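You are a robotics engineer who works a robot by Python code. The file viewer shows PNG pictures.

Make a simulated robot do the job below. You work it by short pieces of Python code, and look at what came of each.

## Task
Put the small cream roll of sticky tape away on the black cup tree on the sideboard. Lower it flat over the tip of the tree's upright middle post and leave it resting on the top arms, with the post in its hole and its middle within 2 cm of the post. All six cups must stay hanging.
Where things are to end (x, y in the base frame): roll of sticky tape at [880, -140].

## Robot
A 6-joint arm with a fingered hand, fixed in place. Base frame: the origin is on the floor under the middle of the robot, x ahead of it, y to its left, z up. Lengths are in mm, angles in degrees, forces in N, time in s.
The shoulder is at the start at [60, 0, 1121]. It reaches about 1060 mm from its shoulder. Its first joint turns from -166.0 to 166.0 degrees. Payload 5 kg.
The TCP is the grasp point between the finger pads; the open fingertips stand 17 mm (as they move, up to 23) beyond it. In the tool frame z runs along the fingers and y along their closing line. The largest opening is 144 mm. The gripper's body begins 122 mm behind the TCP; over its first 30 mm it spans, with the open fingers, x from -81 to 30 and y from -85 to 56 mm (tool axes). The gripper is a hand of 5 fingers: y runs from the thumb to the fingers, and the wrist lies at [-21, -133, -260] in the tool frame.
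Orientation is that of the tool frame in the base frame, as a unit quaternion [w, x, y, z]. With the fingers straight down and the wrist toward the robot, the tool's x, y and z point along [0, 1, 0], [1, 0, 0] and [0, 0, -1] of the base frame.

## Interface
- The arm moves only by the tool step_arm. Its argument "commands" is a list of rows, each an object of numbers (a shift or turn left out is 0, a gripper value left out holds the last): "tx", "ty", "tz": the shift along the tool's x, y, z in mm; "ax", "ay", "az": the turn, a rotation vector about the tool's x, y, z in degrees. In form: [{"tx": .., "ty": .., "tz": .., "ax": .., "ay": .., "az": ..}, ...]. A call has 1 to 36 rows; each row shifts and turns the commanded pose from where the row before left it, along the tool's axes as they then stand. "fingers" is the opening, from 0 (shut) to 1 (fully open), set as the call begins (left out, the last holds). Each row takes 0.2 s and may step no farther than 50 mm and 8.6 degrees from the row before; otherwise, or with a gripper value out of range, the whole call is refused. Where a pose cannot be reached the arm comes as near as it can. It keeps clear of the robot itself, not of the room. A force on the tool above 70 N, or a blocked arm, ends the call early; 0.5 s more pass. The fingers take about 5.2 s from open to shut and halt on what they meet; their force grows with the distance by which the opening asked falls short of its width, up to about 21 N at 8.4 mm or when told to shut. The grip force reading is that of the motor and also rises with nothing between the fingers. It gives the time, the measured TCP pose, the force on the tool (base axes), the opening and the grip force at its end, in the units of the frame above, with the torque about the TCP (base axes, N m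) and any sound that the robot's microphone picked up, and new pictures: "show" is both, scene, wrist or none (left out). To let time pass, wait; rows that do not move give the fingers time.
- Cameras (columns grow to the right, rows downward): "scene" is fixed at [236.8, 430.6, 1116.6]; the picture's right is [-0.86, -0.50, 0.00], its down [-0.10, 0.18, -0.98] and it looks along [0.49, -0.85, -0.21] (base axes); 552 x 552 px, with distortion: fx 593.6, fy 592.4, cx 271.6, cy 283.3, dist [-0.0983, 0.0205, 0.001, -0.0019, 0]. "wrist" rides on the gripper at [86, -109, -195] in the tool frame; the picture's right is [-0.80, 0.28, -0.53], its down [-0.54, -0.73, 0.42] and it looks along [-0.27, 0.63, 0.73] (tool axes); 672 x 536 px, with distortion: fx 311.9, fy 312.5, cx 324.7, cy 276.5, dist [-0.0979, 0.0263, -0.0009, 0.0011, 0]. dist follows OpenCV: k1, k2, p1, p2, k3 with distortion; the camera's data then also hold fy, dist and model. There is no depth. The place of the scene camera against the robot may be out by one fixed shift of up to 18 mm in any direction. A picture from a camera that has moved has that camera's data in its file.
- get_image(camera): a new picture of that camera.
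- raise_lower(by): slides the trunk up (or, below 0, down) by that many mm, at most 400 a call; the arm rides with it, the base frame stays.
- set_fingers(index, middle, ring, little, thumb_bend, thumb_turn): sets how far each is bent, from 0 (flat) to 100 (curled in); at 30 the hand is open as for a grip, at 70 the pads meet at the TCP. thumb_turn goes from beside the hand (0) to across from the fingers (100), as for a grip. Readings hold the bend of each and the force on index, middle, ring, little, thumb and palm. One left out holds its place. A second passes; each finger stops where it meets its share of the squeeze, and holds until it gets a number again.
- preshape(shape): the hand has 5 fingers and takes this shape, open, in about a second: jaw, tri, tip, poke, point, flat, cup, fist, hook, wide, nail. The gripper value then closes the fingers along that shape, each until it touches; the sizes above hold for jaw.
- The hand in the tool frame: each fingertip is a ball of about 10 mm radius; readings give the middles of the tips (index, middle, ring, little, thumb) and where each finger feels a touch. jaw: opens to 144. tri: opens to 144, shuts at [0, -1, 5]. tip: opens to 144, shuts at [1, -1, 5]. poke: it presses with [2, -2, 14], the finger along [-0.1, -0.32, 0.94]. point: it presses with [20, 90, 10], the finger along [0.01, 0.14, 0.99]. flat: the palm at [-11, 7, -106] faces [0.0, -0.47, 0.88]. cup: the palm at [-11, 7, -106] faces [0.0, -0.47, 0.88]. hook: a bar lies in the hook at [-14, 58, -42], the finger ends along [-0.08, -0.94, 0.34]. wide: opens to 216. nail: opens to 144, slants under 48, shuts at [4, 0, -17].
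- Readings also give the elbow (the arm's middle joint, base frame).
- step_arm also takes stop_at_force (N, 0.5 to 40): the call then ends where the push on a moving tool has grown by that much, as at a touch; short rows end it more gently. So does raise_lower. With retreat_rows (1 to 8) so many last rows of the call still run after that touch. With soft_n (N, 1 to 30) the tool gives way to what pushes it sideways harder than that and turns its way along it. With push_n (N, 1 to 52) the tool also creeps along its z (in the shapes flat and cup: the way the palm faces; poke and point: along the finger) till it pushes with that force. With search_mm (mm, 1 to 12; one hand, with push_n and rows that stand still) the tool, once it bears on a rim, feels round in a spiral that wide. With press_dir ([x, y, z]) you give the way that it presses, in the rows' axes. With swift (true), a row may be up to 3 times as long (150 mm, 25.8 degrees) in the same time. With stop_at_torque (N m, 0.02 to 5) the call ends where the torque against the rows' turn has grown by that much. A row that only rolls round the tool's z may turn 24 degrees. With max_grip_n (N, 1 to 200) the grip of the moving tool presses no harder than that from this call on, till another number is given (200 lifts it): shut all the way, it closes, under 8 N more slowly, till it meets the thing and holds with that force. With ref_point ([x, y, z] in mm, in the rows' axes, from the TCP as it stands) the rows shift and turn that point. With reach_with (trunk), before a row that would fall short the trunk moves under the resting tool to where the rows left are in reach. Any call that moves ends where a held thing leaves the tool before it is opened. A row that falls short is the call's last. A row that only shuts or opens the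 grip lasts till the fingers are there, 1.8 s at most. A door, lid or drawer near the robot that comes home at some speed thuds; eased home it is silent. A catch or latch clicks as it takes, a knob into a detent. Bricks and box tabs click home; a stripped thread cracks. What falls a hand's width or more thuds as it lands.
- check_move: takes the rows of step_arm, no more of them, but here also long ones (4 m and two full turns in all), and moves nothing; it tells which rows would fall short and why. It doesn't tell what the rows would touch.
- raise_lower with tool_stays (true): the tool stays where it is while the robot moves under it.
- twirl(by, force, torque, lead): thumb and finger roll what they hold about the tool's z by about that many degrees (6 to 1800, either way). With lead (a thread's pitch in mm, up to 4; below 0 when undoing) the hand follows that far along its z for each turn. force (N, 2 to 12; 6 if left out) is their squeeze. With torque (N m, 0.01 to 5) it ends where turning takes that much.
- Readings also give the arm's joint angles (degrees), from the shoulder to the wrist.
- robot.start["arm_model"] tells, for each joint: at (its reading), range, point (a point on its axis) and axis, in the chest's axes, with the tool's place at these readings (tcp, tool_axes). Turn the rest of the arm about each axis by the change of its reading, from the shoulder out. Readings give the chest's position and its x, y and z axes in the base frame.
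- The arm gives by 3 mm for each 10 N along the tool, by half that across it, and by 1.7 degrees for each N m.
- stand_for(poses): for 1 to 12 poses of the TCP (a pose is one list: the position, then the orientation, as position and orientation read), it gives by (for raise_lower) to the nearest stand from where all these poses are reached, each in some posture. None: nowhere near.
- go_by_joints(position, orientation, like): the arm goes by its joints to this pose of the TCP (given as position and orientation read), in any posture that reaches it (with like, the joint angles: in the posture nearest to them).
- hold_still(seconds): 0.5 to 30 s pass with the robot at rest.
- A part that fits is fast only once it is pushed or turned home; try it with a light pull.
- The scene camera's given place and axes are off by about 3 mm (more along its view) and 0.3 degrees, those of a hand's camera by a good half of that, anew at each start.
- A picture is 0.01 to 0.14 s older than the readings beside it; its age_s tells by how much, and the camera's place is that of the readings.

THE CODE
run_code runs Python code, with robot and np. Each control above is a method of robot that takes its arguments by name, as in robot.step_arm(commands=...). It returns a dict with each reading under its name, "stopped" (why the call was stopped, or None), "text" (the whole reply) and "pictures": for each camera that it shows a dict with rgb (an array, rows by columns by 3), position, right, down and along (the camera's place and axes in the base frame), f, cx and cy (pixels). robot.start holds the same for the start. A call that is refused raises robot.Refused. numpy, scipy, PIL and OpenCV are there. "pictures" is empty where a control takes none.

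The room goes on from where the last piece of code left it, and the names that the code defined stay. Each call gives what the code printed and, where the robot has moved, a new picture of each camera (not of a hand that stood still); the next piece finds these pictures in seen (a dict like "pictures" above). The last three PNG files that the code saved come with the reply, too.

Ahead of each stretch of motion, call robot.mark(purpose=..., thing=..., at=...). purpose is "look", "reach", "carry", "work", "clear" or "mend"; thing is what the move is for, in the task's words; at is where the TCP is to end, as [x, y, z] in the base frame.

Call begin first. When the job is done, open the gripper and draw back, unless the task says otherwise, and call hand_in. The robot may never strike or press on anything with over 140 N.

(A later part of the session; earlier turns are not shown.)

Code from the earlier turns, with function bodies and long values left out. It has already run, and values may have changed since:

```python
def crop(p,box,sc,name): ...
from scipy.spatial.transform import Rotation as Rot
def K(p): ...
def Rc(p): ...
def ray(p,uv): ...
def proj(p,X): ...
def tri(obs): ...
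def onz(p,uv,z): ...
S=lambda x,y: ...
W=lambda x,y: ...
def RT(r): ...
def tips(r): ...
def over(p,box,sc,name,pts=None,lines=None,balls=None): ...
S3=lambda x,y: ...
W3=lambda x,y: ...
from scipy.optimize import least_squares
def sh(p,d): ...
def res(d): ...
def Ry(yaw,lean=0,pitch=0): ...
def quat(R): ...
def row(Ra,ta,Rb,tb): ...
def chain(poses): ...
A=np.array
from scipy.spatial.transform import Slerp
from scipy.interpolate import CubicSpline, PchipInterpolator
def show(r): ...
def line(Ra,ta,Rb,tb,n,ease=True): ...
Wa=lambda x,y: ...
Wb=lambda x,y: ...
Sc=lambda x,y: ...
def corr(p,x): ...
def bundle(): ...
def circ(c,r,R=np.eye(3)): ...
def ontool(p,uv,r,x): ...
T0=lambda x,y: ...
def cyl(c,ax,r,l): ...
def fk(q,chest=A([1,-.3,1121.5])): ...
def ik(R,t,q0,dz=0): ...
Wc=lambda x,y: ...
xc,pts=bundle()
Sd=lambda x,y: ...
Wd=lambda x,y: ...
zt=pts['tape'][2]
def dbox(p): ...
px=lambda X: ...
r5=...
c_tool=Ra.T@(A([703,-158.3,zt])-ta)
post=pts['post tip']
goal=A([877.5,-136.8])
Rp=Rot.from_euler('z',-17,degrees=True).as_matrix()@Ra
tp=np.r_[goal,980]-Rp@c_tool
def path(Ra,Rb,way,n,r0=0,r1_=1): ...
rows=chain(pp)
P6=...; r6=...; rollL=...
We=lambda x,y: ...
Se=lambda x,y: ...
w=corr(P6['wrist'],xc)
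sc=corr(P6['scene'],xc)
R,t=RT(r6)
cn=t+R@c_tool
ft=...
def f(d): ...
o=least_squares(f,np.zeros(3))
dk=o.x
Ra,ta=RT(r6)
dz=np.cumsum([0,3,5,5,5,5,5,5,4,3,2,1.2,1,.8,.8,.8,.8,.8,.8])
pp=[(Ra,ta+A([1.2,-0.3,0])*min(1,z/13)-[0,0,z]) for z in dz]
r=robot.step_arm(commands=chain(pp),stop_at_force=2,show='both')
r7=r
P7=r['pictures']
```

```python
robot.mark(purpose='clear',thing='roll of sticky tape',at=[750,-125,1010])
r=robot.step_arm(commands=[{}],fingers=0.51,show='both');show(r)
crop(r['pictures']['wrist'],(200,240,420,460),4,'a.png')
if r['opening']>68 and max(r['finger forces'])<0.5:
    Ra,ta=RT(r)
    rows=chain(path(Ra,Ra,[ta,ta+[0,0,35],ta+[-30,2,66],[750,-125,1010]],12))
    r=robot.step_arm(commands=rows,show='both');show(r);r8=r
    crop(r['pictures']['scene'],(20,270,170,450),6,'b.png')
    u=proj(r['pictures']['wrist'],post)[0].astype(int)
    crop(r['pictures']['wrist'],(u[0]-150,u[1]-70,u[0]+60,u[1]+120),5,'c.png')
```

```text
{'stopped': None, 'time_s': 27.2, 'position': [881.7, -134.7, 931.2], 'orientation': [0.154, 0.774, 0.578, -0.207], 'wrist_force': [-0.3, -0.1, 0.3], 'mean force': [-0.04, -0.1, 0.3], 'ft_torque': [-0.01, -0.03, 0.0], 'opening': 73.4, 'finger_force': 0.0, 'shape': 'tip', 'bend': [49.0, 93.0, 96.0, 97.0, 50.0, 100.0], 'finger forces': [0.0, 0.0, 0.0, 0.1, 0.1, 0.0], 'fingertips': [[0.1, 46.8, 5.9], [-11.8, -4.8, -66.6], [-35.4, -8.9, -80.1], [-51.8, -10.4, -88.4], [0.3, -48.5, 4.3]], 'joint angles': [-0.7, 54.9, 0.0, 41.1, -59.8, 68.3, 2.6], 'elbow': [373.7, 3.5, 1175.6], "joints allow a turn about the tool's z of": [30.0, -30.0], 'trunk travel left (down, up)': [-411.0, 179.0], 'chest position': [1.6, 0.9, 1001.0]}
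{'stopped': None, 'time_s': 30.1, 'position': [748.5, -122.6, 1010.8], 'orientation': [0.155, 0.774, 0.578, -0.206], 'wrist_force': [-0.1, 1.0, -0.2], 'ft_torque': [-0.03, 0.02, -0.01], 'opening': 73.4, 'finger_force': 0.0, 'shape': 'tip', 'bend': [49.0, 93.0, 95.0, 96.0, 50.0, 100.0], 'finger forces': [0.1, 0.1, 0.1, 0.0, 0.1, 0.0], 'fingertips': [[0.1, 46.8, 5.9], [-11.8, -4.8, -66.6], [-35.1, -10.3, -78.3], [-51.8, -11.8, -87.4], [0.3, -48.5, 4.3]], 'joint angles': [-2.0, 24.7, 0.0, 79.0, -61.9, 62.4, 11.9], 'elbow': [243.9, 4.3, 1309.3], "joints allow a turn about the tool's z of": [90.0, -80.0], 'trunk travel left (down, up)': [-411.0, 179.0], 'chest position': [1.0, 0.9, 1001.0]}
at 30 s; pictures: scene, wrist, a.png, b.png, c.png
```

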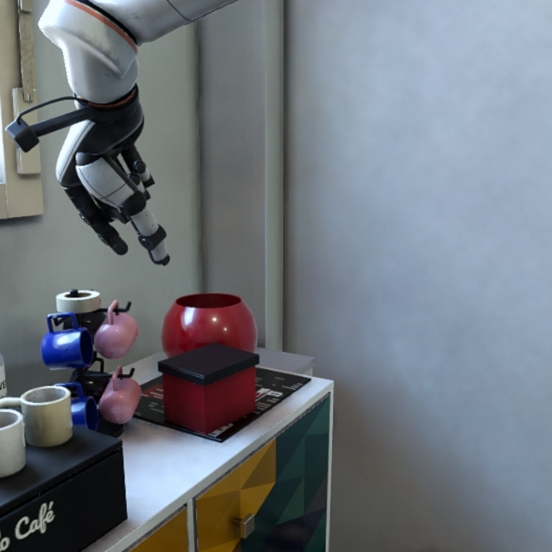

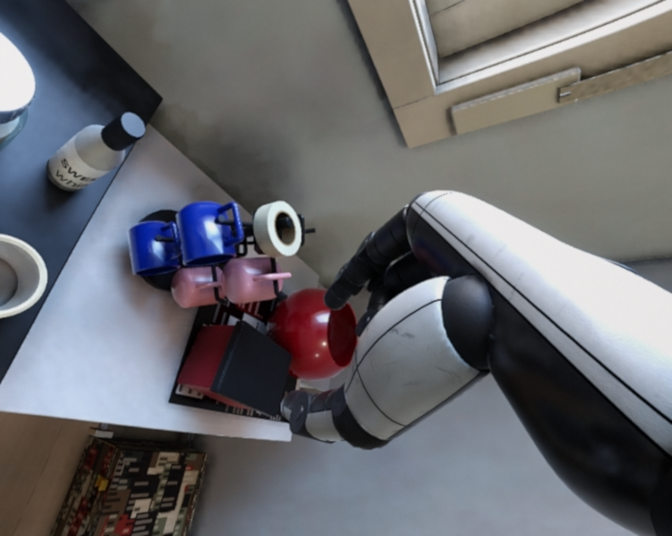

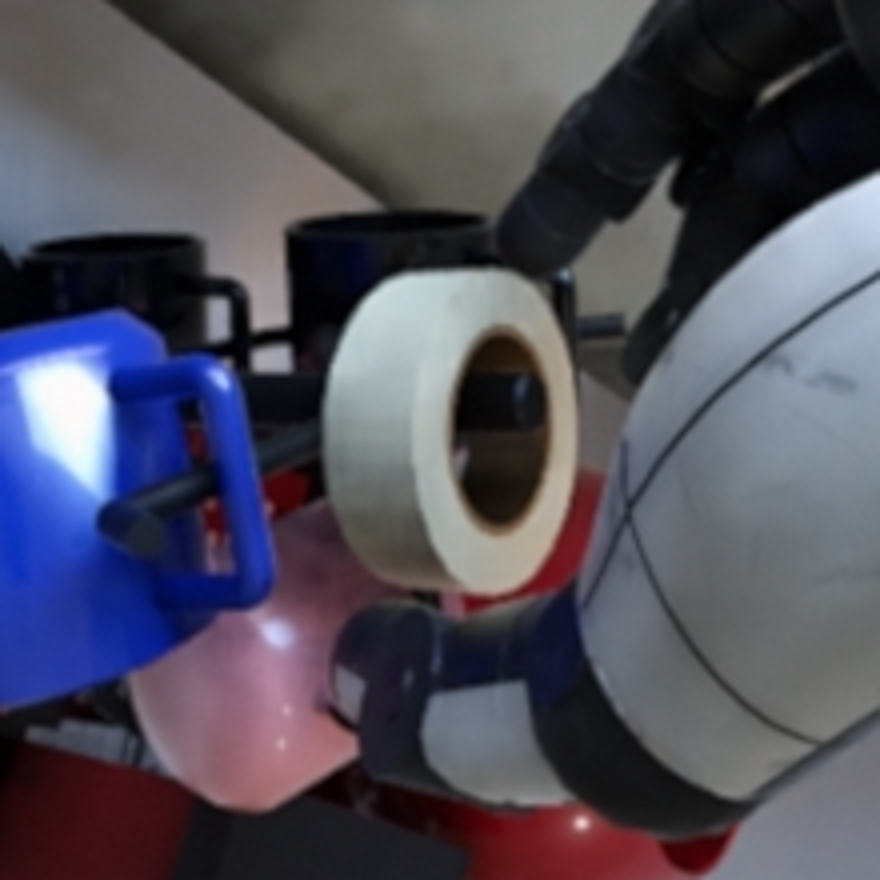

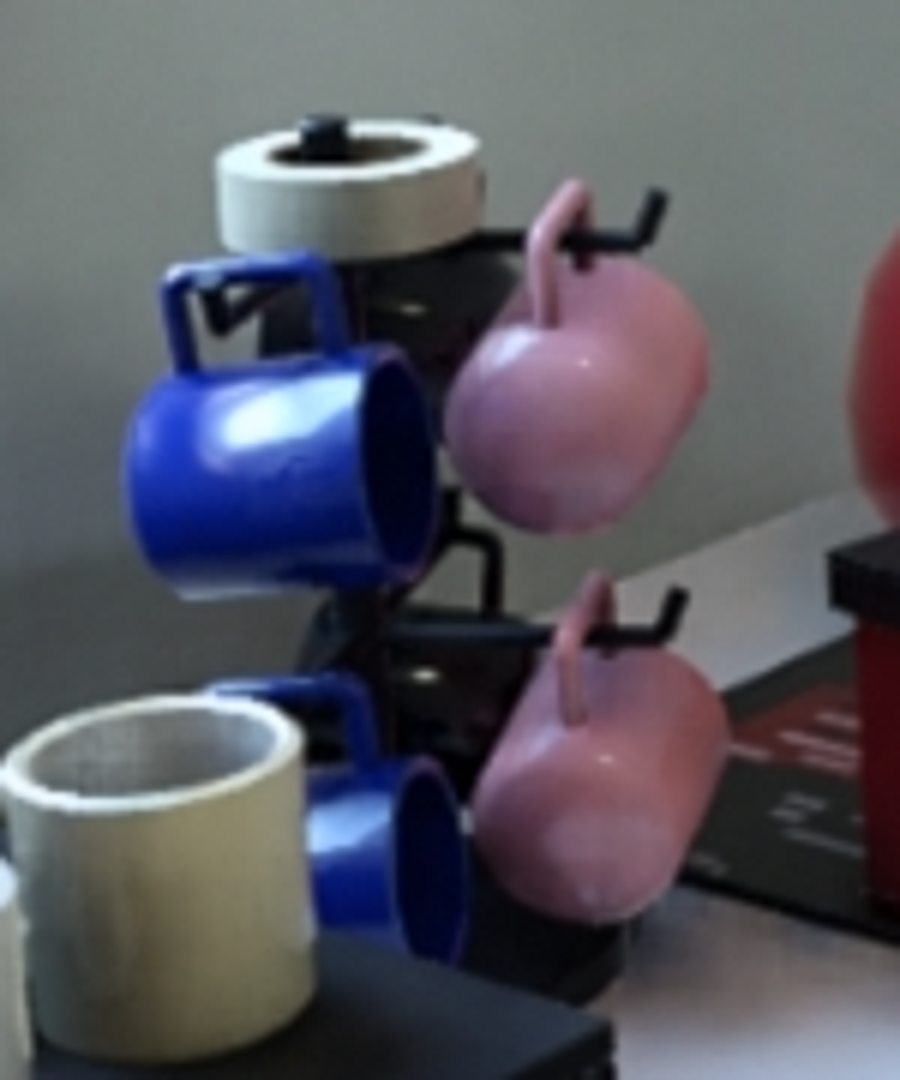

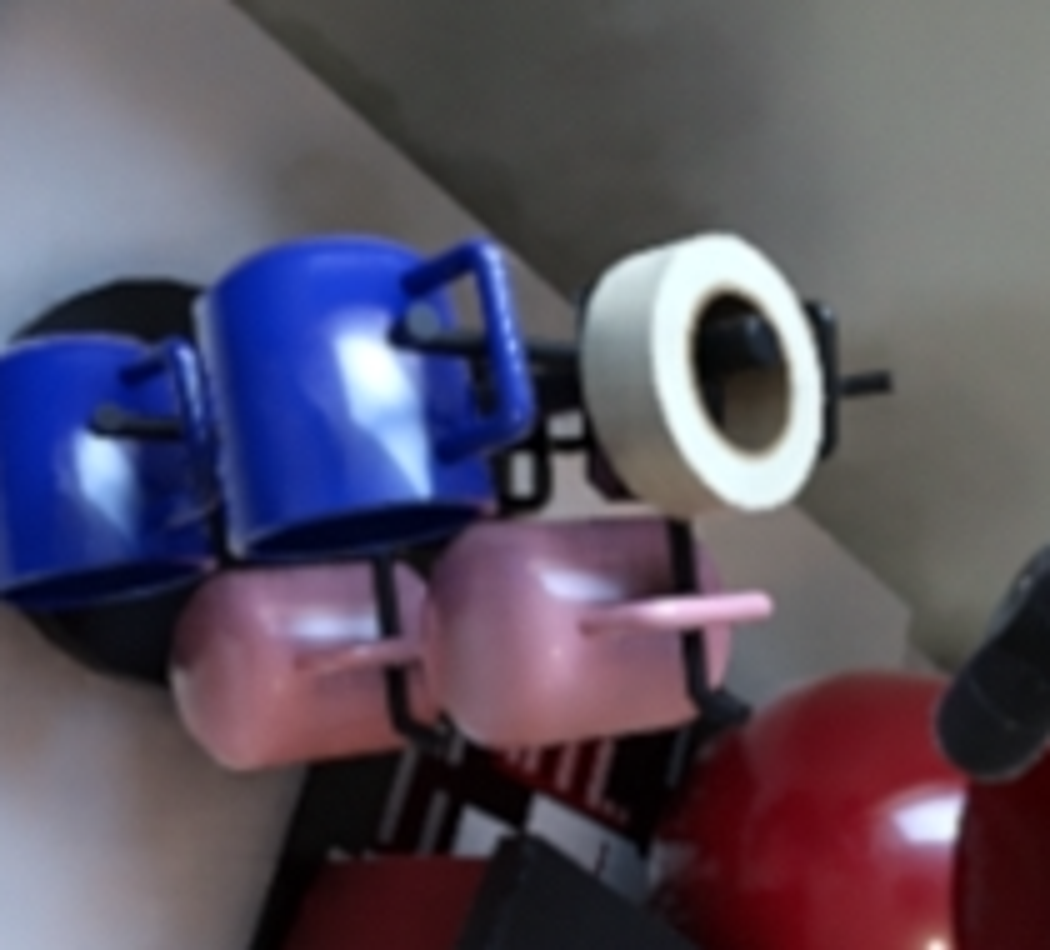

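```python
a=corr(r8['pictures']['scene'],xc);b=corr(r8['pictures']['wrist'],xc)
Sf=lambda x,y:(20+x/6-.5,270+y/6-.5);Wf=lambda x,y:(u[0]-150+x/5-.5,u[1]-70+y/5-.5)
c,e=tri([(a,Sf(348,150)),(b,Wf(740,372))]);p,e2=tri([(a,Sf(323,122)),(b,Wf(762,345))])
print(c,e,p,e2,np.linalg.norm((c-p)[:2]))
```

```text
[ 877.2 -136.2  933.2] [0.4, 0.4] [ 880.9 -133.   940.4] [0.0, 0.0] 4.902188926339686
at 30 s; pictures: none, as the robot has not moved
```

Request:
hand_in()

```text
Handed in.
```

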